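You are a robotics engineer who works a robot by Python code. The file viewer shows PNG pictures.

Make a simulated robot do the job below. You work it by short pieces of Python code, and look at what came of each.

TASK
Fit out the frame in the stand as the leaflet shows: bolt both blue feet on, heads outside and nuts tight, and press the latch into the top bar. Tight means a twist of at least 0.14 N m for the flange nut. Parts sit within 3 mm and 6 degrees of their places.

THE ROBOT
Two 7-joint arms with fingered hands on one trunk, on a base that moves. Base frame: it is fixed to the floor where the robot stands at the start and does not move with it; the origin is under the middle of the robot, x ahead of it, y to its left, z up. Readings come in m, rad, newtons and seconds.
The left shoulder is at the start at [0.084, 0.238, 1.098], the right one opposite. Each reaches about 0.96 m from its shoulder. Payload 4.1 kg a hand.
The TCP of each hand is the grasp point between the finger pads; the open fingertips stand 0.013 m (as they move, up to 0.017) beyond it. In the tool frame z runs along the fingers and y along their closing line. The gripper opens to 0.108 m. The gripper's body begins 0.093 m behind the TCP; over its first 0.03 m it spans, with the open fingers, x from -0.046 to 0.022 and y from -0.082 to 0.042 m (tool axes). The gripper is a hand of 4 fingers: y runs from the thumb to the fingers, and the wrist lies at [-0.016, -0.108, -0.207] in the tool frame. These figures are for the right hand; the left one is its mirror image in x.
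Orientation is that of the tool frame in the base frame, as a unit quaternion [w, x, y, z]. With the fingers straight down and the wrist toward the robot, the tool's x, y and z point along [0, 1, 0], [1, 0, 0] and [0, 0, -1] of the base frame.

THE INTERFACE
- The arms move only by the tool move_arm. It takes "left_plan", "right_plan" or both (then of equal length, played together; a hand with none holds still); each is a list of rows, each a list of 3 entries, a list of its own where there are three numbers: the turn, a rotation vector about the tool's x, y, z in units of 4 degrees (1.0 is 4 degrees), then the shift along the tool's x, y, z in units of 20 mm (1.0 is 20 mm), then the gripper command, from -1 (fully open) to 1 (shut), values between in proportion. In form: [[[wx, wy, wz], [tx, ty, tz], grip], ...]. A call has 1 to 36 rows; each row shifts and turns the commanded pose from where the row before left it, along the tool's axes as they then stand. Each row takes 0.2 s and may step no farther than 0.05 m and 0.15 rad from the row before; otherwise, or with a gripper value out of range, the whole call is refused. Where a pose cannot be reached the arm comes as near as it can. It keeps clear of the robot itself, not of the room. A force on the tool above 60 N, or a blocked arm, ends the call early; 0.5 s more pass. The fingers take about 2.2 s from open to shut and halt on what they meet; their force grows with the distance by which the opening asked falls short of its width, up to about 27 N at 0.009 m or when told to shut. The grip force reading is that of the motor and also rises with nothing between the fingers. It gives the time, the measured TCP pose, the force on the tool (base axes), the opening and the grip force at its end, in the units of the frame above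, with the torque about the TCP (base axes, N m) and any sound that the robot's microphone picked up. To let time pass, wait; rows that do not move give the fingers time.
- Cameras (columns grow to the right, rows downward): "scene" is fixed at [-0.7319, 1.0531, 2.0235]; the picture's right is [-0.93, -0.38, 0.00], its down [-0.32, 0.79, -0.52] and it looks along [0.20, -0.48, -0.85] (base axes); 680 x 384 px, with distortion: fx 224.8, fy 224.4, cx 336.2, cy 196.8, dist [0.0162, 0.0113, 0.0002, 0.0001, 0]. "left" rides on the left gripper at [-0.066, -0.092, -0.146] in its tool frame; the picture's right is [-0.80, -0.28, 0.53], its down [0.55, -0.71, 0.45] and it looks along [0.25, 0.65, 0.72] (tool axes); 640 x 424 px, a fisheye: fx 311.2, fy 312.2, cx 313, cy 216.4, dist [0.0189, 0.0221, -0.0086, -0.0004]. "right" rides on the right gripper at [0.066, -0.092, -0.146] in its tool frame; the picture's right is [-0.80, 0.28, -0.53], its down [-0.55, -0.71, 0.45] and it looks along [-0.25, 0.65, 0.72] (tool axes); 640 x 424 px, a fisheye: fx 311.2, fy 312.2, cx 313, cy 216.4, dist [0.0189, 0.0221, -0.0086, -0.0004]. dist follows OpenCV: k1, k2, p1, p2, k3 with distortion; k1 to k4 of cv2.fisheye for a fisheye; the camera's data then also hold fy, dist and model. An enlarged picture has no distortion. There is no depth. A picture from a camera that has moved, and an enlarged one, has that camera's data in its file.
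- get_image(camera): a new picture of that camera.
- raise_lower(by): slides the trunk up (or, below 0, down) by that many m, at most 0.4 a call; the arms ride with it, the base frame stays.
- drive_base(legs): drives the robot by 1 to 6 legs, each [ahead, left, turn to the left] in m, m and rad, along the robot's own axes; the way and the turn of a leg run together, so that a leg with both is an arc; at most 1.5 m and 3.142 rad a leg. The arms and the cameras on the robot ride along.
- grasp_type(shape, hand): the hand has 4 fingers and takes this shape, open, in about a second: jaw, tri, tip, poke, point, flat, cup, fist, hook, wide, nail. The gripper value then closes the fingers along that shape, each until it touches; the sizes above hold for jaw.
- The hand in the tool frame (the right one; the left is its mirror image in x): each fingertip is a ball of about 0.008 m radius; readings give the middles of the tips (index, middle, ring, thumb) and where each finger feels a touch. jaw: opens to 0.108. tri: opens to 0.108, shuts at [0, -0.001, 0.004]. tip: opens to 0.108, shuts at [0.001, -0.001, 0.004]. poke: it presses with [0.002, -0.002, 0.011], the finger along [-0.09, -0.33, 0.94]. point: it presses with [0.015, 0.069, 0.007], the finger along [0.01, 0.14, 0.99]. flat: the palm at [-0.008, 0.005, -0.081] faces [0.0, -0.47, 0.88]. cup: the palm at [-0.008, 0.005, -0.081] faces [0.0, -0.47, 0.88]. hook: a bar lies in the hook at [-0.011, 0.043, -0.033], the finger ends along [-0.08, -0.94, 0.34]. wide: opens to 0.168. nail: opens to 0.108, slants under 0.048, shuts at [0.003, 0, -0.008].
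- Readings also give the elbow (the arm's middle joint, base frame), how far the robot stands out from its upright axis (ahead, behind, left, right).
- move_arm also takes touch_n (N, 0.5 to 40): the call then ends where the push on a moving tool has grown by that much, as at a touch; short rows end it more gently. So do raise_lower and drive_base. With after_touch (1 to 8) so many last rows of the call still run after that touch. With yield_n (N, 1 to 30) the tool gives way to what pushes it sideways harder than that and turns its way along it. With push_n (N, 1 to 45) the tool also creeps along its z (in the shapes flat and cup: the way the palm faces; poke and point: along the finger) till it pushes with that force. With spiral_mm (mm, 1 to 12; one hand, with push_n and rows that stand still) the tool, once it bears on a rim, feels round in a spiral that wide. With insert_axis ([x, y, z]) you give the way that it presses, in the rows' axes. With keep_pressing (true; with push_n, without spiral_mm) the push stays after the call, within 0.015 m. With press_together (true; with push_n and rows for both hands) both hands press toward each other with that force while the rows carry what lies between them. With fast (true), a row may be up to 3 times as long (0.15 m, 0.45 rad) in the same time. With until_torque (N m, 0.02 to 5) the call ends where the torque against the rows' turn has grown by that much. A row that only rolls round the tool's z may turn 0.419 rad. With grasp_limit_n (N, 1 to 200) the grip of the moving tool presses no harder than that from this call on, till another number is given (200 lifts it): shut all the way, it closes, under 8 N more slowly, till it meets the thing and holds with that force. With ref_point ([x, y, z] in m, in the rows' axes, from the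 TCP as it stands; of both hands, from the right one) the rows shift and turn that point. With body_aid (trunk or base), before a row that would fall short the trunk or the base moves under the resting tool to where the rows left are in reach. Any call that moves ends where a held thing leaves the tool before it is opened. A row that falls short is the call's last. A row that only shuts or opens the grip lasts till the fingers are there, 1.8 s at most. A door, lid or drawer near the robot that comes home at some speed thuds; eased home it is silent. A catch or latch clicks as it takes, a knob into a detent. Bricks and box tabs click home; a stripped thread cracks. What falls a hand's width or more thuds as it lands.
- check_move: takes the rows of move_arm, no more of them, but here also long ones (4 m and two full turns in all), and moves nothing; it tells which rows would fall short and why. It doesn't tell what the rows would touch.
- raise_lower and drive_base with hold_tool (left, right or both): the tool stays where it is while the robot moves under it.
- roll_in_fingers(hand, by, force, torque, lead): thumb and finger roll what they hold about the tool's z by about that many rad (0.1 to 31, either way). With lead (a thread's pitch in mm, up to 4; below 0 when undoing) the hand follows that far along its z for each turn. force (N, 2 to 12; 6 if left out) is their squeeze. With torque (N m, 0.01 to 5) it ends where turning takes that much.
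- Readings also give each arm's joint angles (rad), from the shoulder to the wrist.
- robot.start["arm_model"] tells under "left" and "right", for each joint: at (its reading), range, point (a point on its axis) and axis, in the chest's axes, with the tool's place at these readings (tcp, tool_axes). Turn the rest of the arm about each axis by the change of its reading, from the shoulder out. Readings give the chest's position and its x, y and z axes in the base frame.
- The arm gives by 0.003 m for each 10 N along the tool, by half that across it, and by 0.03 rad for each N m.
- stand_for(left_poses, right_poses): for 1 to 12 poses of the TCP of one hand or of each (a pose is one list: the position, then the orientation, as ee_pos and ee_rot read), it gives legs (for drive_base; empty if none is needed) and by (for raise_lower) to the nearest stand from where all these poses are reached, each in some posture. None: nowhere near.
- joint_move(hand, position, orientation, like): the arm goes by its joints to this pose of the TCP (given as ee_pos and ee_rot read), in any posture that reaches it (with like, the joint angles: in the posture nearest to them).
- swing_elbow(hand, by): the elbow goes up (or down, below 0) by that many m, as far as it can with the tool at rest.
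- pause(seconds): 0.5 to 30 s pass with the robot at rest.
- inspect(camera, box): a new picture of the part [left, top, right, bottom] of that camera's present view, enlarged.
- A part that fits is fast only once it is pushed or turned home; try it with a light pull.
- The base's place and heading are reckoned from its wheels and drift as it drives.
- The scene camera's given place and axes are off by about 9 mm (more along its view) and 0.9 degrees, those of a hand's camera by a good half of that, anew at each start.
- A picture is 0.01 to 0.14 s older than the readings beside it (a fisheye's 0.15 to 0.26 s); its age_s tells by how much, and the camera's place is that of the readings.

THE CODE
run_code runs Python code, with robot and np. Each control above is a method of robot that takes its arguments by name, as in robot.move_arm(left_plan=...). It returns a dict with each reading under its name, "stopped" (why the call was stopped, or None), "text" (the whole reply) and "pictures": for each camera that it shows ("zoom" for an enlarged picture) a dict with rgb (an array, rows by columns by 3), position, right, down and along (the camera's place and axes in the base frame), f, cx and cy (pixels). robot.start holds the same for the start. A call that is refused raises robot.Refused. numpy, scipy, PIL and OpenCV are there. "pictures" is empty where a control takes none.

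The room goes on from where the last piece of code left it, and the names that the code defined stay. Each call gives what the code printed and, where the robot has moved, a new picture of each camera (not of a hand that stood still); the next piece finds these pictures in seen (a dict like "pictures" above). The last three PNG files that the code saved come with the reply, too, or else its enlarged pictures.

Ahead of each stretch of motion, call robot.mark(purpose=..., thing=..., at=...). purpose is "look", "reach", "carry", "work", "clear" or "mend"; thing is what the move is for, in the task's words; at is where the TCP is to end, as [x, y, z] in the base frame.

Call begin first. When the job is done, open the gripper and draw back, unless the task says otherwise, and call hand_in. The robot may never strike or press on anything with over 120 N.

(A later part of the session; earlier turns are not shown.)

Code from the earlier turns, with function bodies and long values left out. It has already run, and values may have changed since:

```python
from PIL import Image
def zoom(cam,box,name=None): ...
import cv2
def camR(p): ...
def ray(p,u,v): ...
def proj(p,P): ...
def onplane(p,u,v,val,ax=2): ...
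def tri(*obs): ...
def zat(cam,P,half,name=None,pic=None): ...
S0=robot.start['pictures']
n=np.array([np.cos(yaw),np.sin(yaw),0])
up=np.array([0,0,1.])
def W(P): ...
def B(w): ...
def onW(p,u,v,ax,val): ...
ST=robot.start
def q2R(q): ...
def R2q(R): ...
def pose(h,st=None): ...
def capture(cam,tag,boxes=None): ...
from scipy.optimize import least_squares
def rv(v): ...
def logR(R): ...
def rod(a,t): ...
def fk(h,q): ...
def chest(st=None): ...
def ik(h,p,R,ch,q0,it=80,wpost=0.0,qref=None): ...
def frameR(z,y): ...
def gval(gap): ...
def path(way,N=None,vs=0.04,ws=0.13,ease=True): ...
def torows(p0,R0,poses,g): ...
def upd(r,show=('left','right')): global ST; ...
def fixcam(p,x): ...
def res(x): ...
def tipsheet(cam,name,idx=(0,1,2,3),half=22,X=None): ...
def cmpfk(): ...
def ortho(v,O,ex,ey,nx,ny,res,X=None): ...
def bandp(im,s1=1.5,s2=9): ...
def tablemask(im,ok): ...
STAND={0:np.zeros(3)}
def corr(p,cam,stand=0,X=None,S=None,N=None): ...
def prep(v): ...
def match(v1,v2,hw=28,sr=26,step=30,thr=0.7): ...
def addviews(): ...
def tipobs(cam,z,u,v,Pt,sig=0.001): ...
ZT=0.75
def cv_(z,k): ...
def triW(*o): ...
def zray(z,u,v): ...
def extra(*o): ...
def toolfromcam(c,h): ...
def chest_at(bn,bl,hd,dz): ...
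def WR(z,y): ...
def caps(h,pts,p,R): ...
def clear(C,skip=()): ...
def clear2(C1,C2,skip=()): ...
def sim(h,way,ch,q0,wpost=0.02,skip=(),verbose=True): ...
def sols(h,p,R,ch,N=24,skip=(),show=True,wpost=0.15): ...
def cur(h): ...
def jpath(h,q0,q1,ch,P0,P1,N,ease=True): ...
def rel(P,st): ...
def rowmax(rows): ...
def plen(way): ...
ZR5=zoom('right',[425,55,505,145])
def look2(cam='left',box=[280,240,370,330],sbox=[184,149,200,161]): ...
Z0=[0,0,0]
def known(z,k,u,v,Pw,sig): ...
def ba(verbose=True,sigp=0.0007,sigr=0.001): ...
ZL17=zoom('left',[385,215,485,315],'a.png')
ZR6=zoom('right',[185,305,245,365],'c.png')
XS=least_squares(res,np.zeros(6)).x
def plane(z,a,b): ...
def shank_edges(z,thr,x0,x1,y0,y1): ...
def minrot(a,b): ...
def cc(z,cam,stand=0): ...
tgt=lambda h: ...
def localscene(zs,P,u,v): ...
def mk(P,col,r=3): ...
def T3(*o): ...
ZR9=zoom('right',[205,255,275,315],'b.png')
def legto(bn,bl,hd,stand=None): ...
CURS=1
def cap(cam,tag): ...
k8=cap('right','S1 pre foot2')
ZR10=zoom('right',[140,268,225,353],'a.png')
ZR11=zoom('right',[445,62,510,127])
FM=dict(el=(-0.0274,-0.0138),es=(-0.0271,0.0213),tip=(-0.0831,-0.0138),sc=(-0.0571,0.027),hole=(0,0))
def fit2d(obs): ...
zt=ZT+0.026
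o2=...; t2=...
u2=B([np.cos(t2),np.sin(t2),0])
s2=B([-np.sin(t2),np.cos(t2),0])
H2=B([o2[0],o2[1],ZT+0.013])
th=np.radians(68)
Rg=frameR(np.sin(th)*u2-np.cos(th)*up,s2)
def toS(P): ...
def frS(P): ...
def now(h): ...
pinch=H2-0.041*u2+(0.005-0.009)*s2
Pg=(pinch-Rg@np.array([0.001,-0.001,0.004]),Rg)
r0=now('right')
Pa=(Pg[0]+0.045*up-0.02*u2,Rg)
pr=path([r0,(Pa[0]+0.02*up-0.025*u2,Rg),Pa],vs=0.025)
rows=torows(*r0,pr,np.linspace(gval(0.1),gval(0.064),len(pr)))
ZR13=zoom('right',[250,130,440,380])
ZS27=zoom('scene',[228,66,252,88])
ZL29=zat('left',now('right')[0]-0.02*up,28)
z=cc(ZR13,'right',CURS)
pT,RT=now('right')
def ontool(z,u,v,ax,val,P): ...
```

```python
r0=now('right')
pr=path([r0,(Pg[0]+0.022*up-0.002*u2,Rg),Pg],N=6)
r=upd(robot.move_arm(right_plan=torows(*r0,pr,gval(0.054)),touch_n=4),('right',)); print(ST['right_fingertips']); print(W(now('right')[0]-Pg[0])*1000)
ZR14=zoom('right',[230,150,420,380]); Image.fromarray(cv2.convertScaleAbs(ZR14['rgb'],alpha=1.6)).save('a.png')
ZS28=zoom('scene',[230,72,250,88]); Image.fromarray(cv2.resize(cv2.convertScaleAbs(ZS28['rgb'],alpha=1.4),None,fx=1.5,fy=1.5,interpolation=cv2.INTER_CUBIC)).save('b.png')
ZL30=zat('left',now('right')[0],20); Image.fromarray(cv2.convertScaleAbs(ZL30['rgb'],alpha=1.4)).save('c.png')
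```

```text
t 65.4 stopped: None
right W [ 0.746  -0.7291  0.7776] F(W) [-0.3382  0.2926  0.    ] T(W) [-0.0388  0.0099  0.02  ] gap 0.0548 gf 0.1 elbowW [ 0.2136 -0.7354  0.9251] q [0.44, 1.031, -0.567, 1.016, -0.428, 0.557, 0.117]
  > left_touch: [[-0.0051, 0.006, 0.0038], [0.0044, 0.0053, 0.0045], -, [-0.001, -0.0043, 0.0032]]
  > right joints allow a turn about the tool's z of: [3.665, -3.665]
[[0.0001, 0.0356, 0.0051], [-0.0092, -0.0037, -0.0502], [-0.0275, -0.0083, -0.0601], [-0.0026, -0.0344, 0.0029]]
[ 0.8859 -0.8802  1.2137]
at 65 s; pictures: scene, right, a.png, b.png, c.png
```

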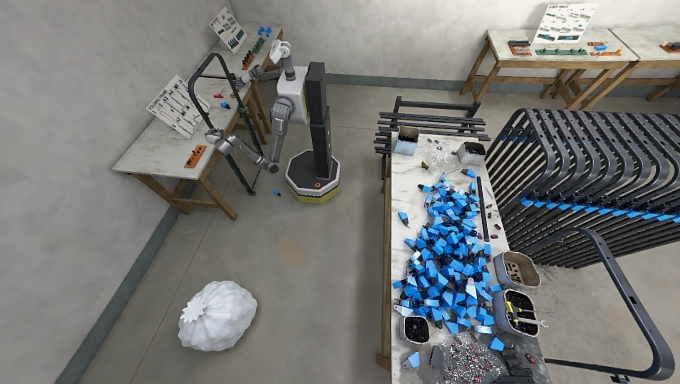

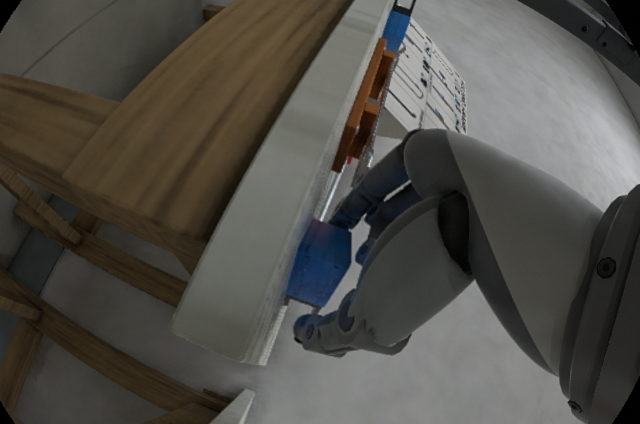

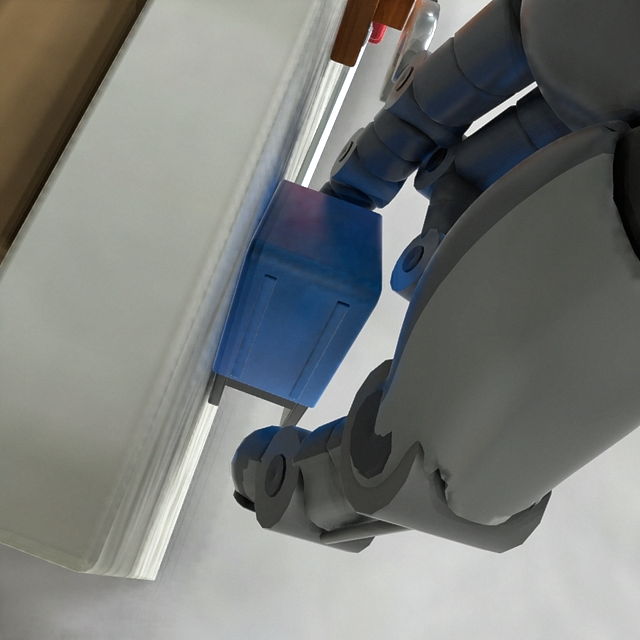

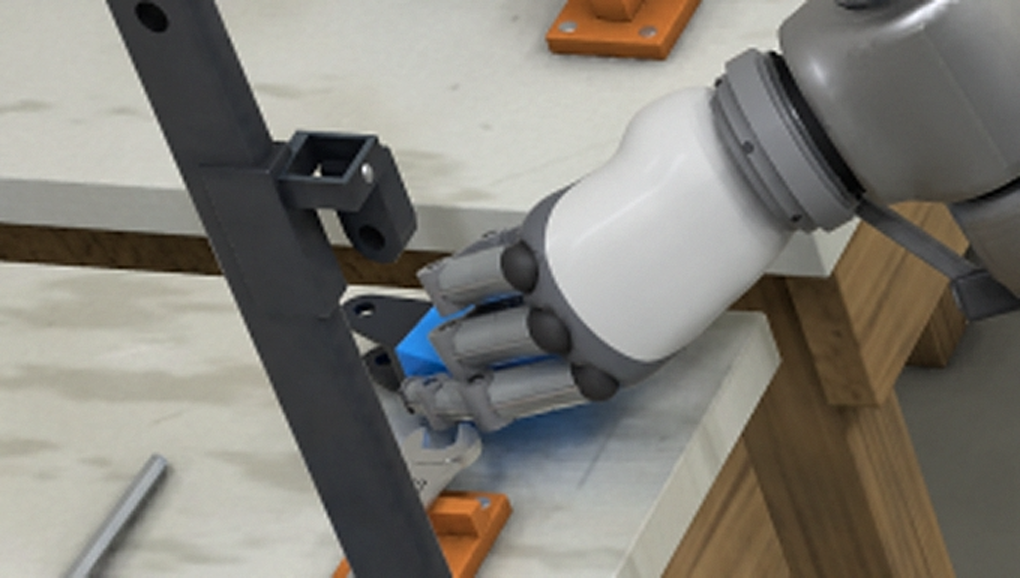

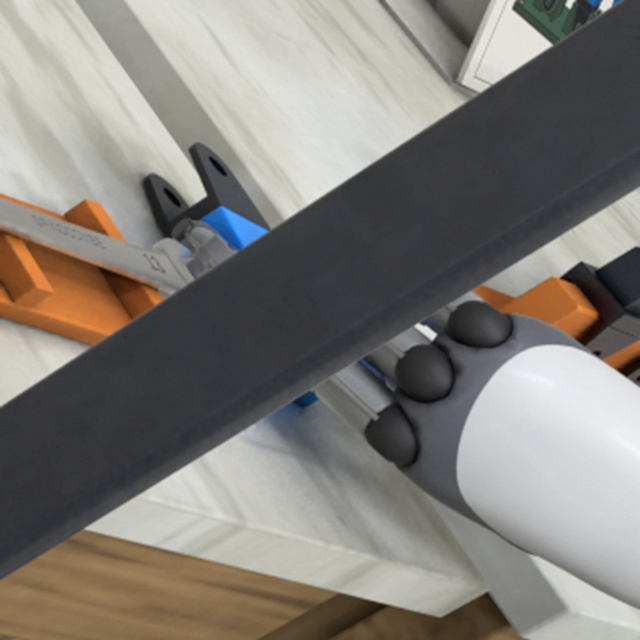

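```python
r0=now('right'); P1=(r0[0]-0.0015*u2-0.001*up,r0[1])
r=upd(robot.move_arm(right_plan=torows(*r0,[P1],gval(0.046))+[[Z0,Z0,1.0]],grasp_limit_n=10),('right','left')); print(ST['right_fingertips'])
ZR15=zoom('right',[230,150,420,380]); Image.fromarray(cv2.convertScaleAbs(ZR15['rgb'],alpha=1.6)).save('a.png')
ZS29=zoom('scene',[230,72,250,88]); Image.fromarray(cv2.resize(cv2.convertScaleAbs(ZS29['rgb'],alpha=1.4),None,fx=1.5,fy=1.5,interpolation=cv2.INTER_CUBIC)).save('b.png')
```

```text
t 67.1 stopped: None
right W [ 0.7434 -0.728   0.7759] F(W) [-0.2166  0.3648  0.3   ] T(W) [ 0.0507 -0.0439 -0.03  ] gap 0.0345 gf 9.6 elbowW [ 0.2112 -0.7381  0.9228] q [0.435, 1.033, -0.565, 1.025, -0.428, 0.553, 0.119]
left W [0.496  0.1427 0.9842] F(W) [-0.095  0.437  0.2  ] T(W) [-0.0049 -0.0194  0.02  ] gap 0.0043 gf 4.4 elbowW [0.1546 0.221  0.7625] q [0.206, 0.422, 0.651, 2.328, 1.396, -1.518, 0.976]
  > left_touch: [[-0.0044, 0.006, 0.0032], [0.0053, 0.0064, 0.004], -, [-0.0013, -0.004, 0.0027]]
  > right_touch: [[0.0013, 0.0169, 0.0049], -, -, [-0.0019, -0.022, 0.0026]]
  > right joints allow a turn about the tool's z of: [3.665, -3.665]
[[0.0007, 0.0221, 0.0036], [-0.0087, -0.0029, -0.0567], [-0.0261, -0.0073, -0.065], [-0.0022, -0.0286, 0.0028]]
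at 67 s; pictures: scene, right, a.png, b.png
```

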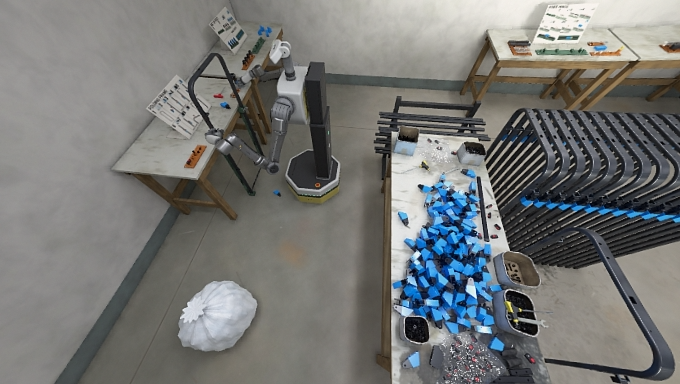

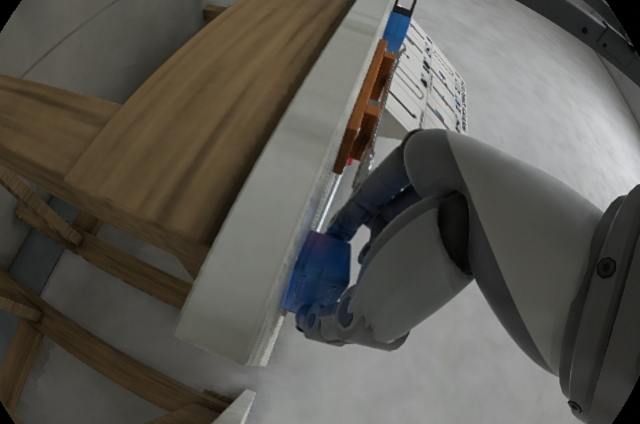

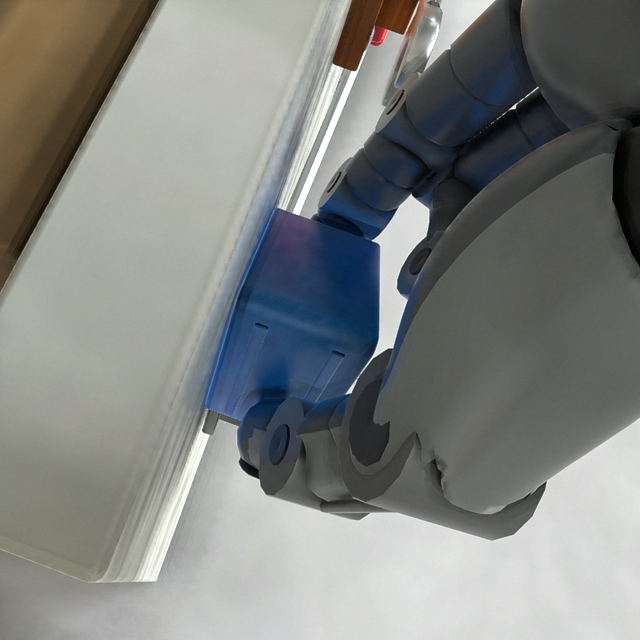

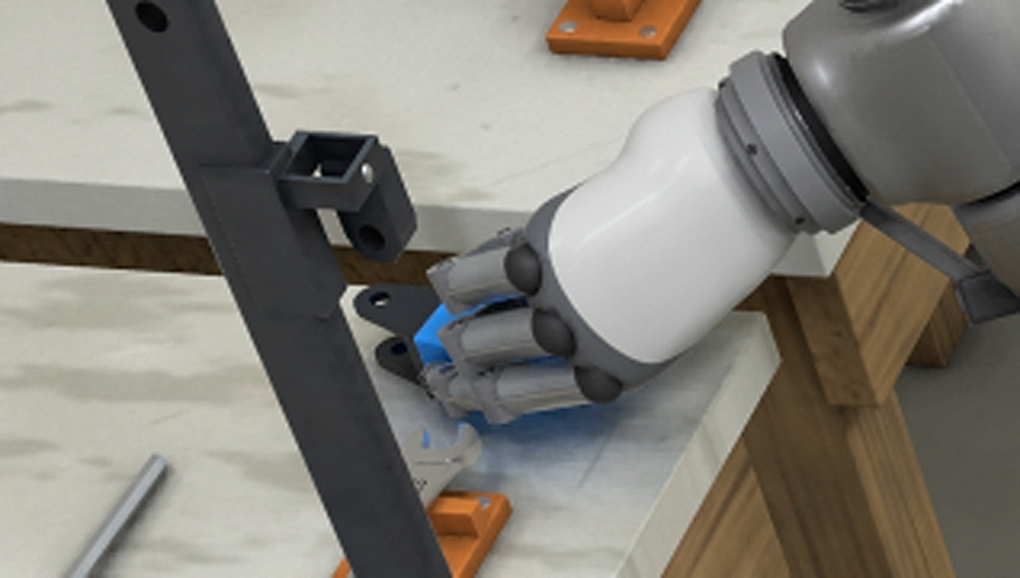

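```python
r0=now('right'); P1=(r0[0]+0.075*up-0.03*n,r0[1])
robot.mark(purpose='carry',thing='first blue foot',at=P1[0].tolist())
pr=[(r0[0]+z*up,r0[1]) for z in (0.004,0.014,0.03)]+path([(r0[0]+0.03*up,r0[1]),P1],N=3,ease=False)
r=upd(robot.move_arm(right_plan=torows(*r0,pr,1.0)),('right',)); print(ST['right_fingertips'])
ZR16=zoom('right',[230,150,420,380]); Image.fromarray(cv2.convertScaleAbs(ZR16['rgb'],alpha=1.6)).save('a.png')
ZS30=zoom('scene',[228,66,252,88]); Image.fromarray(cv2.resize(cv2.convertScaleAbs(ZS30['rgb'],alpha=1.4),None,fx=1.5,fy=1.5,interpolation=cv2.INTER_CUBIC)).save('b.png')
```

```text
t 68.8 stopped: None
right W [ 0.7146 -0.7282  0.8515] F(W) [ 0.0722 -0.1216  0.3   ] T(W) [0.   0.   0.01] gap 0.0344 gf 9.9 elbowW [ 0.172  -0.7763  0.9708] q [0.365, 1.223, -0.539, 1.276, -0.438, 0.463, 0.284]
  > left_touch: [[-0.0042, 0.0059, 0.0029], [0.0048, 0.0055, 0.004], -, [-0.0009, -0.004, 0.0035]]
  > right_touch: [[0.0008, 0.0159, 0.0038], -, -, [-0.0017, -0.0224, 0.0034]]
  > right joints allow a turn about the tool's z of: [2.443, -3.665]
[[0.0007, 0.0221, 0.0036], [-0.0084, -0.0022, -0.0645], [-0.0273, -0.0041, -0.0717], [-0.0022, -0.0286, 0.0028]]
at 69 s; pictures: scene, right, a.png, b.png
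```

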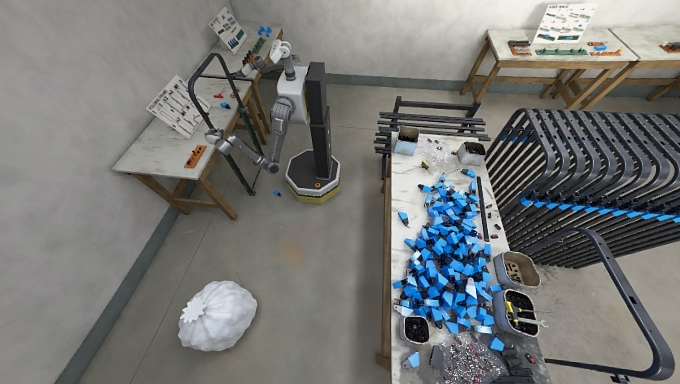

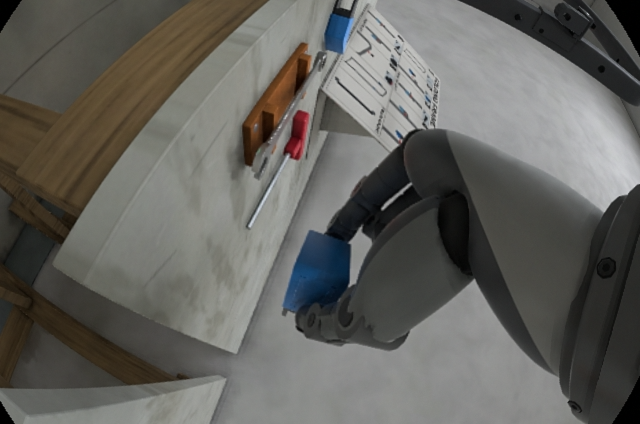

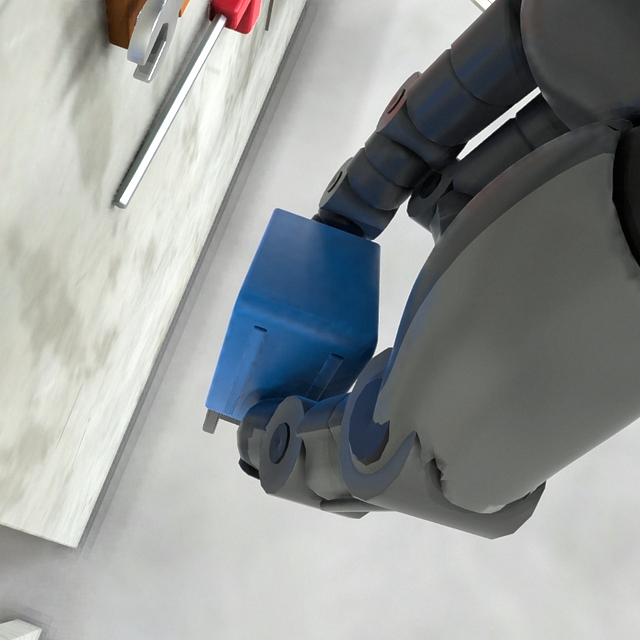

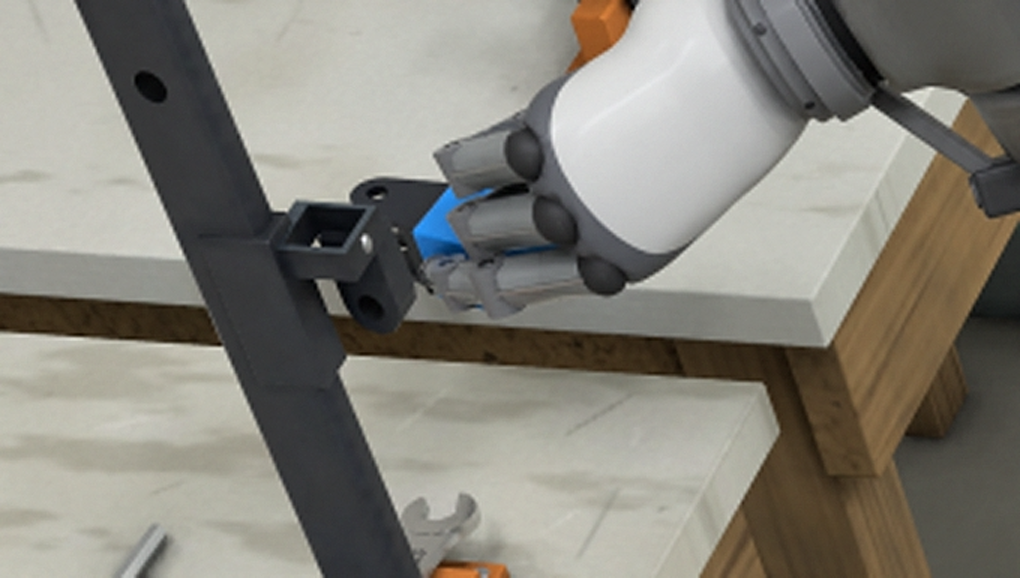

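```python
fy=np.radians(13.87); nf=np.array([np.cos(fy),np.sin(fy),0]); lf=np.array([-np.sin(fy),np.cos(fy),0])
HL=B([0.5933,0.0489,0.996])   # middle of the left block's hole
Ft=Rg.T@np.stack([u2,s2,up],1)   # foot axes u,s,w in the tool frame
Ht=np.array([-0.0004,-0.003,0.0036])+Ft@np.array([0.0415,-0.005,0])
def footpose(H,Ft,Ht,swing=0,off=(0,0,0)):
    Fw=rod(lf,np.radians(swing))@np.stack([up,nf,lf],1); R=Fw@Ft.T
    return H+off[0]*nf+off[1]*lf+off[2]*up-R@Ht,R
PmR=footpose(HL,Ft,Ht); PpR=footpose(HL,Ft,Ht,0,(-0.05,0,0))
RbL=frameR(-lf,nf); PbL=(HL+0.02*lf,RbL); PpL=(HL+0.085*lf,RbL)
for st in ((-0.02,0.05,0,-0.1),(-0.05,0.1,0,-0.1),(-0.05,0.18,0,-0.1),(-0.08,0.1,0,-0.1),(-0.05,0.1,0,0),(-0.05,0.1,10,-0.1),(-0.05,0.25,-10,-0.1)):
    ch=chest_at(*st); print(st)
    q,e,pts=ik('right',*PmR,ch,[0.5,0.0,-0.7,1.6,1.2,1.1,1.85],wpost=0.1); q,e,pts=ik('right',*PmR,ch,q); Cr=caps('right',pts,*PmR); print('  R',q.round(2),'%.3f'%e,W(pts[3]).round(2),clear(Cr,('index','thumb')))
    for P in (PbL,PpL):
        q,e,pts=ik('left',*P,ch,ST['left_joint angles']); Cl=caps('left',pts,*P); print('  L',q.round(2),'%.3f'%e,W(pts[3]).round(2),clear(Cl,('index','thumb')),clear2(Cl,Cr))
```

```text
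(-0.02, 0.05, 0, -0.1)
  R [ 0.58 -0.1  -0.72  1.6   1.17  1.18  1.89] 0.000 [ 0.27 -0.11  0.69] (np.float64(0.021), 'palm', 'legL')
  L [ 0.6   0.02  0.03  2.22  0.84 -1.3   1.35] 0.000 [0.3  0.27 0.69] (np.float64(0.054), 'fist', 'loopL') (np.float64(0.025), 'fist', 'fist')
  L [ 0.58  0.13  0.16  2.23  1.02 -1.33  1.32] 0.000 [0.3  0.32 0.7 ] (np.float64(0.113), 'fist', 'loopL') (np.float64(0.069), 'fist', 'fist')
(-0.05, 0.1, 0, -0.1)
  R [ 0.58 -0.03 -0.64  1.62  1.21  1.12  1.95] 0.000 [ 0.25 -0.09  0.69] (np.float64(0.021), 'palm', 'legL')
  L [ 0.66 -0.05 -0.03  2.09  0.74 -1.23  1.32] 0.000 [0.28 0.29 0.71] (np.float64(0.054), 'fist', 'loopL') (np.float64(0.025), 'fist', 'fist')
  L [ 0.64  0.05  0.08  2.13  0.9  -1.27  1.3 ] 0.000 [0.28 0.33 0.71] (np.float64(0.113), 'fist', 'loopL') (np.float64(0.069), 'fist', 'fist')
(-0.05, 0.18, 0, -0.1)
  R [ 0.5   0.1  -0.57  1.77  1.28  1.03  1.97] 0.000 [ 0.24 -0.06  0.67] (np.float64(0.021), 'palm', 'legL')
  L [ 0.68 -0.18 -0.15  2.    0.57 -1.15  1.33] 0.000 [0.27 0.32 0.72] (np.float64(0.054), 'fist', 'loopL') (np.float64(0.025), 'fist', 'fist')
  L [ 0.66 -0.08 -0.06  2.08  0.71 -1.22  1.32] 0.000 [0.28 0.36 0.71] (np.float64(0.113), 'fist', 'loopL') (np.float64(0.069), 'fist', 'fist')
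(-0.08, 0.1, 0, -0.1)
  R [ 0.64 -0.04 -0.6   1.5   1.21  1.12  2.02] 0.000 [ 0.24 -0.08  0.7 ] (np.float64(0.021), 'palm', 'legL')
  L [ 0.7  -0.04 -0.01  1.99  0.78 -1.19  1.28] 0.000 [0.26 0.29 0.72] (np.float64(0.054), 'fist', 'loopL') (np.float64(0.025), 'fist', 'fist')
  L [ 0.68  0.07  0.09  2.02  0.93 -1.24  1.25] 0.000 [0.27 0.34 0.72] (np.float64(0.113), 'fist', 'loopL') (np.float64(0.069), 'fist', 'fist')
(-0.05, 0.1, 0, 0)
  R [ 0.53 -0.05 -0.71  1.37  1.08  1.28  2.2 ] 0.000 [ 0.23 -0.08  0.78] (np.float64(0.021), 'palm', 'legL')
  L [ 0.47 -0.14 -0.02  2.04  0.8  -1.15  1.06] 0.000 [0.22 0.27 0.77] (np.float64(0.054), 'fist', 'loopL') (np.float64(0.025), 'fist', 'fist')
  L [ 0.46 -0.04  0.09  2.07  0.95 -1.21  1.04] 0.000 [0.22 0.31 0.76] (np.float64(0.113), 'fist', 'loopL') (np.float64(0.069), 'fist', 'fist')
(-0.05, 0.1, 10, -0.1)
  R [ 0.48  0.1  -0.54  1.79  1.24  1.11  1.87] 0.000 [ 0.27 -0.09  0.67] (np.float64(0.021), 'palm', 'legL')
  L [ 0.73 -0.16 -0.15  1.94  0.77 -1.16  1.27] 0.000 [0.26 0.3  0.73] (np.float64(0.054), 'fist', 'loopL') (np.float64(0.025), 'fist', 'fist')
  L [ 0.72 -0.06 -0.05  1.98  0.91 -1.21  1.24] 0.000 [0.26 0.34 0.72] (np.float64(0.113), 'fist', 'loopL') (np.float64(0.069), 'fist', 'fist')
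(-0.05, 0.25, -10, -0.1)
  R [ 0.56  0.07 -0.6   1.69  1.29  0.96  2.09] 0.000 [ 0.21 -0.03  0.68] (np.float64(0.021), 'palm', 'legL')
  L [ 0.66 -0.19 -0.12  2.04  0.4  -1.15  1.37] 0.000 [0.28 0.33 0.71] (np.float64(0.054), 'fist', 'loopL') (np.float64(0.025), 'fist', 'fist')
  L [ 0.62 -0.09 -0.04  2.15  0.54 -1.23  1.37] 0.000 [0.29 0.37 0.7 ] (np.float64(0.113), 'fist', 'loopL') (np.float64(0.069), 'fist', 'fist')
at 69 s; pictures: none, as the robot has not moved
```

```python
S2=(-0.05,0.12,0,0)
def chT():   # chest in the true frame
    return frS(chest())
def rel(P,st):
    c1=chest_at(*st); c0=chT(); M=c0[1]@c1[1].T
    return c0[0]+M@(P[0]-c1[0]),M@P[1]
Pc=rel(footpose(HL,Ft,Ht,0,(-0.085,-0.02,-0.01)),S2); print(W(Pc[0]))
qc,e,_=ik('right',*Pc,chT(),[0.45,0,-0.7,1.6,1.1,1.2,2.1]); print(qc,e)
r0=now('right')
pj=jpath('right',ST['right_joint angles'],qc,chT(),r0,Pc,40,ease=False)
print(plen([r0]+pj),np.linalg.norm(logR(r0[1].T@Pc[1])),[W(p).round(2).tolist() for p,R in pj[::5]])
from scipy.interpolate import CubicSpline
def spline(pts,ts,s): return CubicSpline(ts,np.array(pts),bc_type='natural')(s)
s=np.linspace(0,1,41)[1:]
PP=spline([r0[0],B([0.57,-0.66,0.89]),B([0.49,-0.48,0.93]),Pc[0]],[0,0.3,0.62,1],s)
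pg=path([r0,Pc],N=40,ease=False)
for f in (0,1):
    way=[(p,(a if f else b)[1]) for p,a,b in zip(PP,pj,pg)]
    q,o=sim('right',[r0]+way,chT(),ST['right_joint angles'],wpost=0); print('min q6',min(x[0][5] for x in o),plen([r0]+way))
    d=min(np.linalg.norm(W(p+R@Ht)[:2]-[0.578,-0.45]) for p,R in way); print('foot to right bracket',d)
```

```text
[ 0.543  -0.2787  0.9364]
[ 0.2979  0.0522 -0.7775  1.7022  1.0356  1.2327  2.1003] 2.6219457759078397e-09
(np.float64(4.452499570790362), np.float64(0.5547903121220287)) 1.9722968519766655 [[0.71, -0.71, 0.84], [0.7, -0.59, 0.81], [0.67, -0.48, 0.81], [0.64, -0.39, 0.83], [0.6, -0.34, 0.87], [0.58, -0.3, 0.91], [0.56, -0.29, 0.94], [0.55, -0.29, 0.94]]
right err 0.000 margin 0.27 q [ 0.53  0.23 -0.95  1.32 -1.85 -1.55 -0.78] elbow [ 0.27 -0.47  0.77] (np.float64(0.088), 'index', 'table', [0.69, -0.72, 0.86])
min q6 -1.5524335103783709 (np.float64(1.9722968519766653), np.float64(0.5813085198735809))
foot to right bracket 0.07829822382515837
right err 0.000 margin 0.51 q [ 0.34  0.11 -0.84  1.71  1.11  1.3   2.06] elbow [ 0.2  -0.44  0.74] (np.float64(0.049), 'palm', 'legR', [0.5, -0.38, 0.94])
min q6 0.516612562734502 (np.float64(4.452499570790362), np.float64(0.5813085198735809))
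foot to right bracket 0.0726588292489385
at 69 s; pictures: none, as the robot has not moved
```

```python
way=[(p,b[1]) for p,b in zip(PP,pg)]
pr=path([r0]+way,vs=0.035,ws=0.10); rows=torows(*r0,pr,1.0); print(len(rows),rowmax(rows))
c=robot.check_move(right_plan=rows); print(c['text'][:200])
if 'every row is in reach' in c['text']:
    robot.mark(purpose='carry',thing='first blue foot',at=toS(Pc)[0].tolist())
    r=upd(robot.move_arm(right_plan=rows),('right',)); print(W(now('right')[0]-Pc[0])*1000,np.degrees(logR(Pc[1].T@now('right')[1])),ST['trunk travel left (down, up)'])
    ZR17=zoom('right',[230,150,420,380]); Image.fromarray(cv2.convertScaleAbs(ZR17['rgb'],alpha=1.6)).save('a.png')
```

```text
21 (np.float64(0.09861484259883352), np.float64(0.032971170288795267))
every row is in reach
right fingertips at the last pose, as now bent (base frame): [[0.617, -0.131, 0.938], [0.585, -0.103, 0.879], [0.578, -0.085, 0.879], [0.568, -0.14, 0.939]]
t 74.3 stopped: None
right W [ 0.5441 -0.2758  0.9352] F(W) [-0.1216 -0.0722  0.    ] T(W) [-0.0048  0.0219 -0.03  ] gap 0.0338 gf 9.5 elbowW [ 0.2614 -0.4677  0.7698] q [0.504, 0.22, -0.92, 1.332, -1.881, -1.532, -0.782]
  > left_touch: [[-0.0048, 0.006, 0.0029], [0.0046, 0.0064, 0.0036], -, [-0.0012, -0.0039, 0.0029]]
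  > right_touch: [[0.0013, 0.0177, 0.0041], -, -, [-0.0018, -0.0226, 0.0023]]
  > right joints allow a turn about the tool's z of: [2.094, -1.222]
[-0.7412  0.2141  0.1379] [ 0.1403  0.0013 -0.1025] [-0.6, 0.34]
at 74 s; pictures: scene, right, a.png
```

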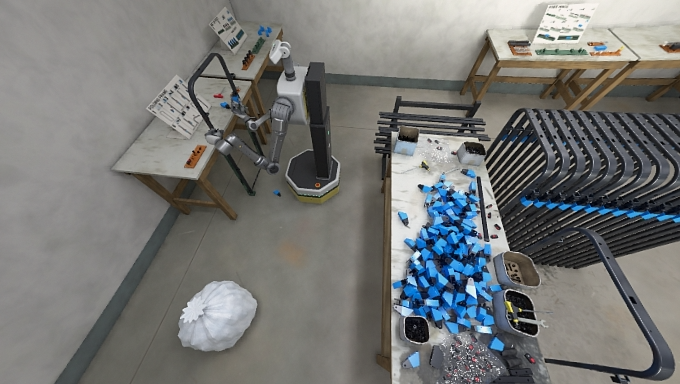

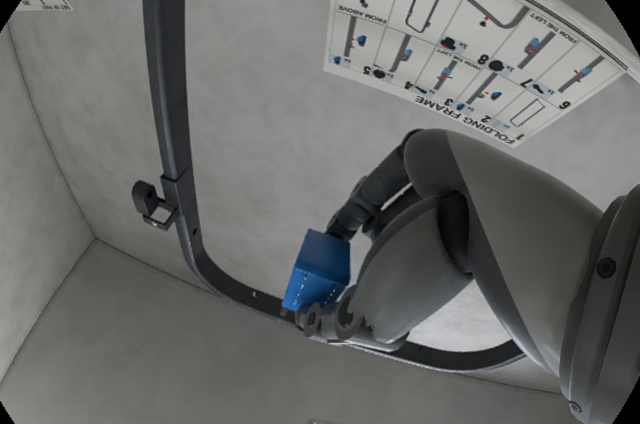

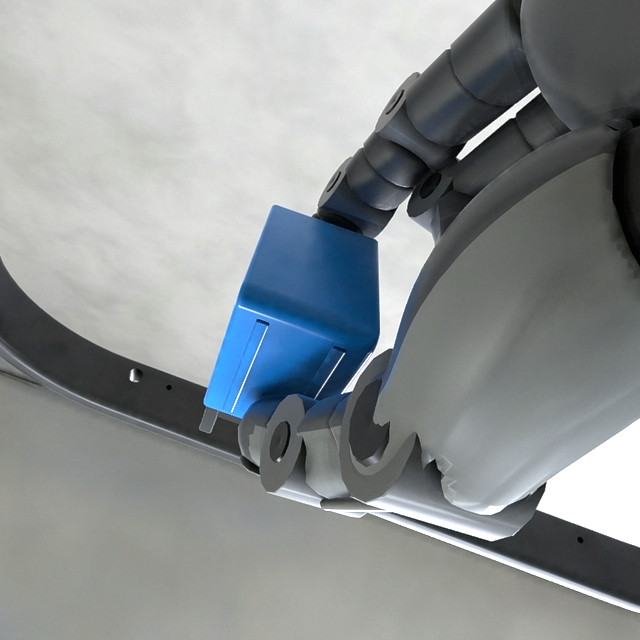

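```python
ZLeaf=[zoom('right',b) for b in ([410,20,480,110],[465,30,540,125],[330,0,420,90])]
for i,z in enumerate(ZLeaf): Image.fromarray(cv2.convertScaleAbs(z['rgb'][::-1,::-1],alpha=1.5)).save('abc'[i]+'.png')
leg=legto(*S2[:3]); print(leg)
robot.mark(purpose='carry',thing='first blue foot',at=footpose(HL,Ft,Ht,0,(-0.085,-0.02,-0.01))[0].tolist())
r=upd(robot.drive_base(legs=[leg])); print(ST['robot x, y, heading'])
```

```text
[-0.028256315544123112, 0.31503984407877283, -0.0018641713543788296]
t 77.0 stopped: None
left W [0.4704 0.4496 0.983 ] F(W) [-0.2413  0.2679 -0.2   ] T(W) [0.0365 0.0217 0.03  ] gap 0.0039 gf 4.4 elbowW [0.1287 0.5269 0.7646] q [0.206, 0.422, 0.651, 2.33, 1.395, -1.518, 0.976]
right W [0.5152 0.0268 0.935 ] F(W) [-0.3173 -0.4351  0.5   ] T(W) [0.0122 0.0072 0.01  ] gap 0.0338 gf 10.0 elbowW [ 0.2319 -0.1655  0.7719] q [0.504, 0.22, -0.922, 1.335, -1.881, -1.532, -0.784]
  > left_touch: [[-0.005, 0.0064, 0.0041], [0.0049, 0.0059, 0.0042], -, [-0.0004, -0.0042, 0.0029]]
  > right_touch: [[0.0011, 0.0181, 0.004], -, -, [-0.0026, -0.0224, 0.0018]]
[-0.0748, 0.102, 0.251]
at 77 s; pictures: scene, right, left, a.png, b.png, c.png
```

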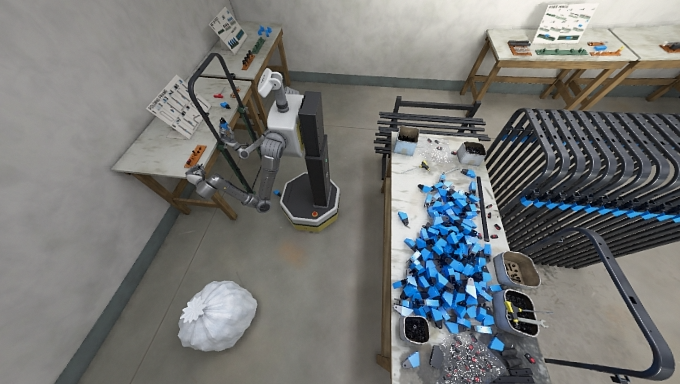

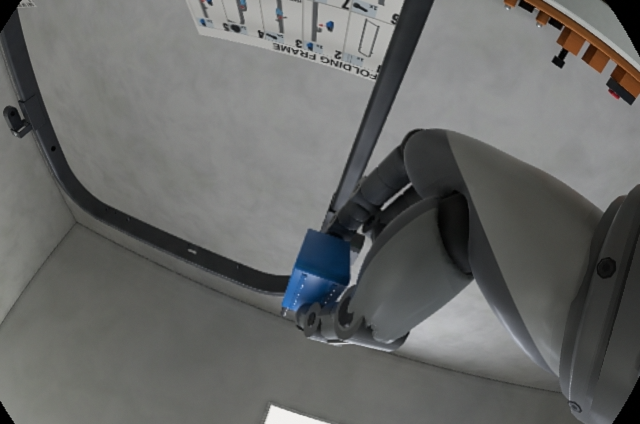

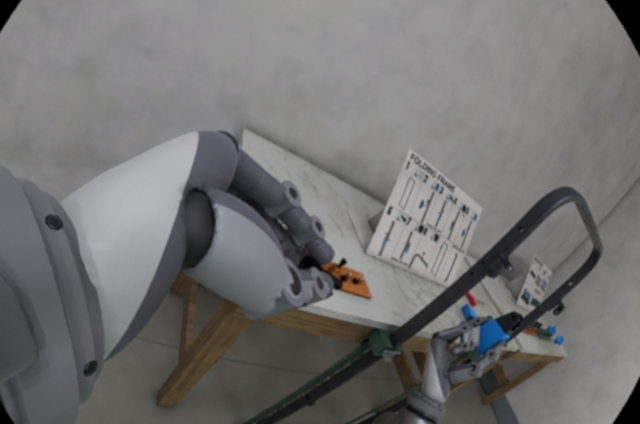

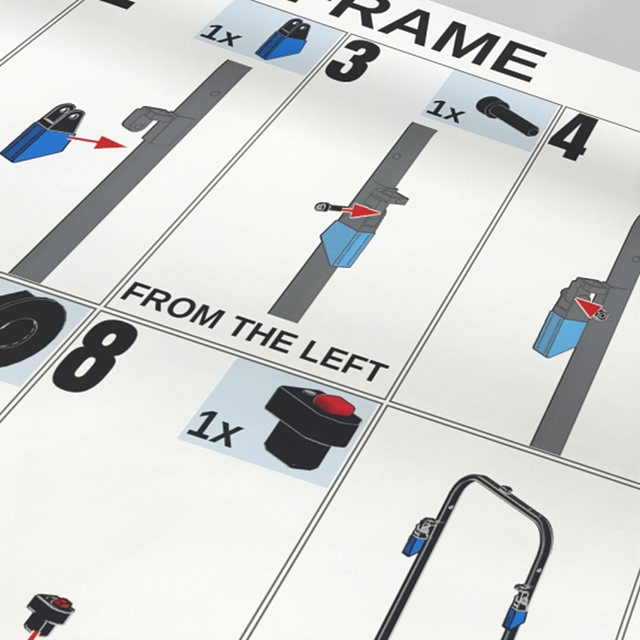

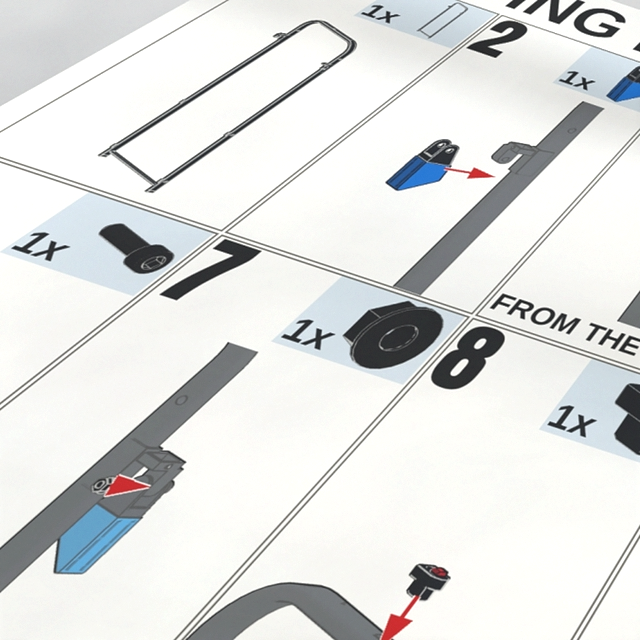

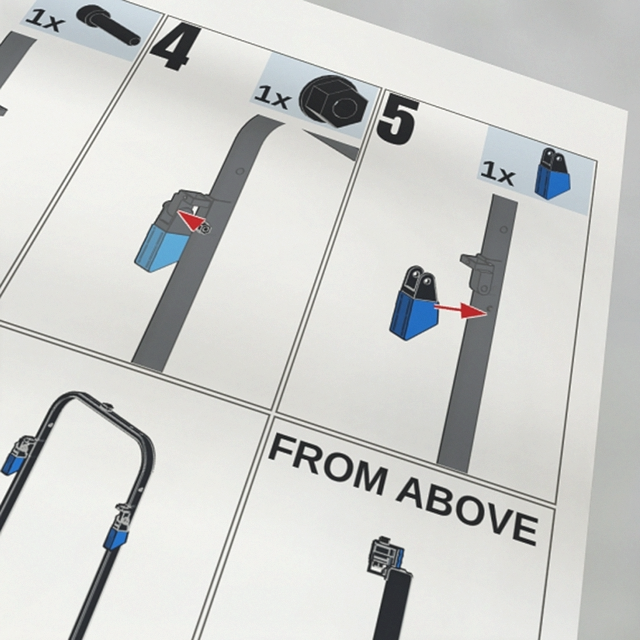

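```python
CURS=2; STAND[2]=STAND[1].copy()
k11=cap('left','S2 carry')
addviews(); ba()
ZL31=zoom('left',[465,290,535,360]); ZL32=zoom('left',[475,240,525,290]); ZR18=zoom('right',[270,215,380,335])
l0=now('left'); r0=now('right')
PpL=(HL+0.105*lf-0.005*nf,RbL); PpR=footpose(HL,Ft,Ht,0,(-0.04,0,0))
N=14
pl=path([l0,(B([0.55,0.27,1.0]),l0[1]@rv(0.7*logR(l0[1].T@RbL))),PpL],N=N); pr=path([r0,PpR],N=8)+[PpR]*(N-8)
_=sim('left',[l0]+pl,chT(),ST['left_joint angles'],wpost=0); _=sim('right',[r0]+pr,chT(),ST['right_joint angles'],wpost=0)
rowsL=torows(*l0,pl,1.0); rowsR=torows(*r0,pr,1.0); print(rowmax(rowsL))
c=robot.check_move(left_plan=rowsL,right_plan=rowsR); print(c['text'][:300])
```

```text
(7, 10) 9; (0, 11) 24; (2, 11) 24; (3, 11) 98; (5, 11) 114; (6, 11) 10; 
left [-1.857   4.8124 -2.2396 -0.5512  3.0987 -9.9825] +- [0.574  0.6008 0.5914 0.4386 0.4981 0.7615] 
right [-12.8364   2.505    8.7816  -5.5265  -1.0429  -2.4064] +- [0.7933 0.749  0.7712 0.5933 0.5332 0.9254] 
zt 0.7610 +- 0.0005 stands {1: array([-0.0003, -0.0008, -0.0015]), 2: array([-0.0014,  0.0001, -0.0031])}
bad pairs {(6, 11): 0.54}
tips [[-0.1, 0.6, -0.6], [0.5, 1.0, -1.2], [-0.1, 3.5, -2.7], [0.5, 0.5, -0.4], [-0.6, 0.7, -1.1], [-1.0, -0.4, -0.8]] 
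extra [0.27 0.27 0.85 0.91 0.94 0.51 0.6  0.07 0.27 0.63 0.44 1.06 0.97 1.06 0.26 0.11 0.18]
N last [[ 0.6  0.2  1.3 -0.1 -0.2  0.5]
 [-0.9  0.7 -1.   0.4 -0.1 -0.2]
 [-0.9  1.1 -1.   1.9  0.6 -0.1]
 [ 0.8  1.  -0.6 -0.9  1.2  0.6]]
left err 0.000 margin 0.19 q [ 0.46 -0.05  0.11  2.09  0.95 -1.24  1.04] elbow [0.22 0.32 0.76] (np.float64(0.108), 'index', 'loopL', [0.59, 0.15, 1.0])
right err 0.000 margin 0.49 q [ 0.62  0.15 -0.89  1.16 -1.85 -1.51 -0.72] elbow [ 0.27 -0.13  0.79] (np.float64(0.018), 'index', 'legL', [0.56, 0.05, 0.95])
(np.float64(0.033561137951322075), np.float64(0.024470987538328593))
every row is in reach
left fingertips at the last pose, as now bent (base frame): [[0.543, 0.292, 1.007], [0.543, 0.291, 0.987], [0.512, 0.358, 0.97], [0.523, 0.288, 0.998]]
right fingertips at the last pose, as now bent (base frame): [[0.555, 0.192, 0.954], [0.523, 0.22, 0.894], [0.517, 0.238, 0.89
at 77 s; pictures: scene, 376_zoom.png, 377_zoom.png, 378_zoom.png
```

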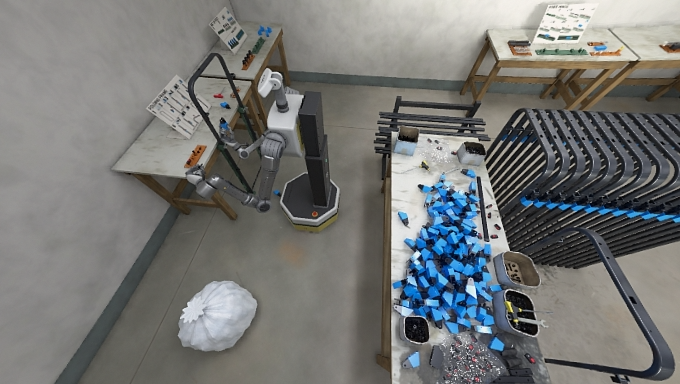

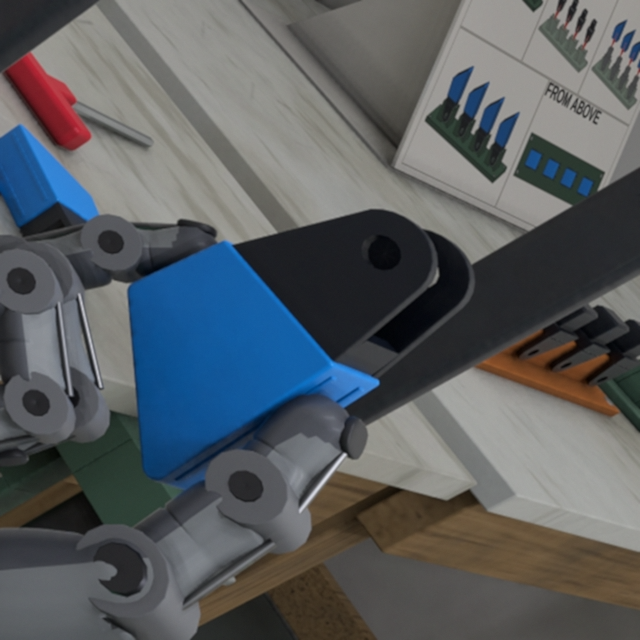

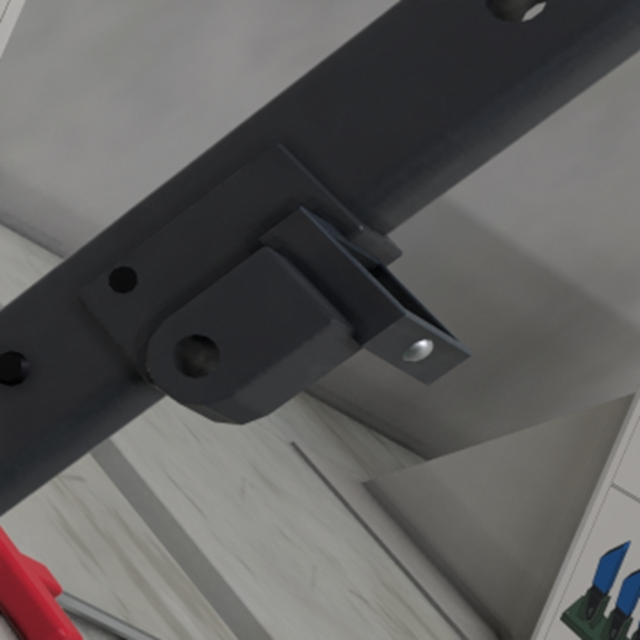

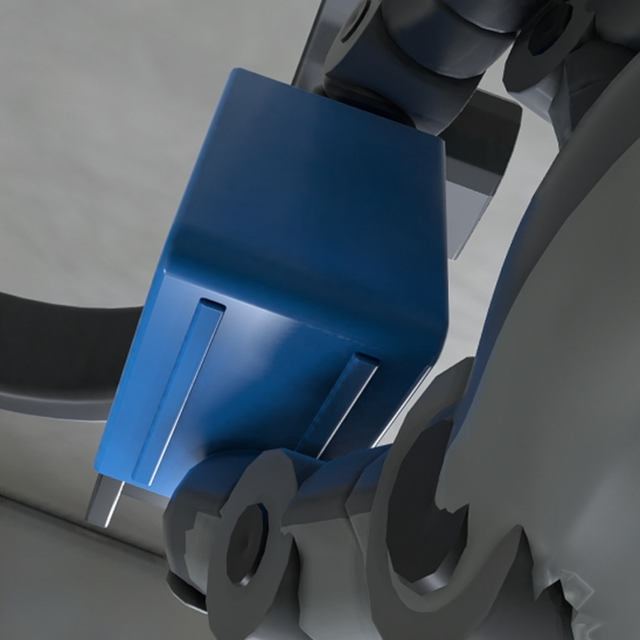

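```python
def fpt(k,w): return np.array([*FM[k],w])
def fitfoot(obs,H0,F0,sig=0.00035,shift=()):
    cams=[]; 
    for o in obs:
        if not any(o[0] is c for c in cams): cams.append(o[0])
    def f(x):
        F=rv(x[:3])@F0; H=H0+x[3:6]; r=[]
        for z,u,v,P in obs:
            i=[k for k,c in enumerate(cams) if c is z][0]
            o,d=ray(z,u,v); X=H+F@P-o-(x[6+3*(i-1):9+3*(i-1)] if i else 0); r.append((X-d*(X@d))/sig)
        return np.r_[np.concatenate(r),x[6:]/0.0012]
    s=least_squares(f,np.zeros(6+3*(len(cams)-1)),x_scale=1e-3); C=np.sqrt(np.diag(np.linalg.inv(s.jac.T@s.jac)))
    print('res mm',np.round(np.linalg.norm(s.fun[:3*len(obs)].reshape(-1,3),axis=1)*sig*1000,2),'cam shift',s.x[6:]*1000,'sd deg',np.degrees(C[:3]).round(1),'mm',(C[3:6]*1000).round(1))
    return H0+s.x[3:6],rv(s.x[:3])@F0
def showfoot(H,F,Href):
    Fw=np.stack([up,nf,lf],1); e=np.degrees(logR(F@Fw.T)); d=(H-Href)*1000
    print('hole offset n,l,z mm: %.1f %.1f %.1f'%(d@nf,d@lf,d[2]),' turn about n,l,z deg: %.1f %.1f %.1f'%(e@nf,e@lf,e[2]))
zl=cv_(ZL31,k11); zr=cc(ZR18,'right',CURS); r0=now('right')
obs=[(zl,228,241,fpt('es',.013)),(zl,333,364,fpt('el',.013)),(zl,146,482,fpt('tip',.013)),(zl,128,285,fpt('sc',.013)),(zl,381,252,fpt('hole',.012)),(zl,380,383,fpt('el',-.013)),
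     (zr,234,66,fpt('sc',-.013)),(zr,446,138,fpt('sc',.013)),(zr,160,268,fpt('tip',-.013)),(zr,449,342,fpt('tip',.013)),(zr,94,470,fpt('el',-.013))]
H,F=fitfoot(obs,r0[0]+r0[1]@Ht,r0[1]@Ft); showfoot(H,F,HL); showfoot(r0[0]+r0[1]@Ht,r0[1]@Ft,HL)
print('hole check',onW(cv_(ZL32,k11),197,356,1,0.057))
```

```text
res mm [0.49 0.61 0.95 0.71 0.36 0.37 0.07 0.53 1.03 0.95 0.59] cam shift [1.078  1.654  0.0349] sd deg [0.3 0.3 0.4] mm [0.6 1.  0.3]
hole offset n,l,z mm: -83.8 -26.1 -16.2  turn about n,l,z deg: 0.4 2.8 -2.2
hole offset n,l,z mm: -87.6 -24.3 -14.8  turn about n,l,z deg: -0.0 0.5 -0.4
hole check [0.593  0.057  0.9958]
at 77 s; pictures: none, as the robot has not moved
```

```python
Ft=r0[1].T@F; Ht=r0[1].T@(H-r0[0])
PpR=footpose(HL,Ft,Ht,0,(-0.035,0,0)); l0=now('left')
pr=path([r0,PpR],N=9)+[PpR]*(N-9)
rowsL=torows(*l0,pl,1.0); rowsR=torows(*r0,pr,1.0)
robot.mark(purpose='carry',thing='first blue foot, with its bolt coming alongside',at=toS(PpR)[0].tolist())
r=upd(robot.move_arm(left_plan=rowsL,right_plan=rowsR))
print(W(now('right')[0]-PpR[0])*1000,W(now('left')[0]-PpL[0])*1000)
def bright(z,name,a=1.8,g=None):
    im=z['rgb'] if g is None else (255*(z['rgb']/255.)**g).astype(np.uint8)
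    Image.fromarray(cv2.convertScaleAbs(im,alpha=a)).save(name)
ZL33=zoom('left',[300,240,440,380]); bright(ZL33,'a.png',1.2,0.7)
ZR19=zoom('right',[270,215,380,335]); bright(ZR19,'b.png',1.2,0.7)
ZS31=zat('scene',B([0.57,0.08,0.98]),14,pic=fixcam(S0['scene'],XS)); Image.fromarray(cv2.resize(cv2.convertScaleAbs(ZS31['rgb'],alpha=1.5),None,fx=1.5,fy=1.5,interpolation=cv2.INTER_CUBIC)).save('c.png')
```

```text
t 81.1 stopped: None
left W [0.5887 0.1548 0.9974] F(W) [ 0.6783 -0.1729 -0.5   ] T(W) [-0.0169  0.0146  0.    ] gap 0.0025 gf 4.0 elbowW [0.2177 0.4177 0.7664] q [0.435, 0.213, -0.108, 2.11, 0.977, -0.969, 1.232]
right W [0.5663 0.0511 0.951 ] F(W) [ 0.7296  0.4332 -0.6   ] T(W) [ 0.0122  0.0072 -0.02  ] gap 0.0338 gf 9.9 elbowW [ 0.2715 -0.1328  0.7939] q [0.632, 0.157, -0.894, 1.145, -1.878, -1.517, -0.674]
  > left_touch: [[-0.005, 0.0059, 0.0035], [0.0052, 0.0061, 0.0045], -, [-0.0014, -0.0039, 0.0042]]
  > right_touch: [[0.001, 0.0176, 0.0048], -, -, [-0.0015, -0.0217, 0.0022]]
  > left joints allow a turn about the tool's z of: [3.665, -2.094]
  > right joints allow a turn about the tool's z of: [1.92, -1.222]
[ 1.1124 -2.1553 -0.0185] [-0.4956 -0.982   1.2703]
at 81 s; pictures: scene, right, left, a.png, b.png, c.png
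```

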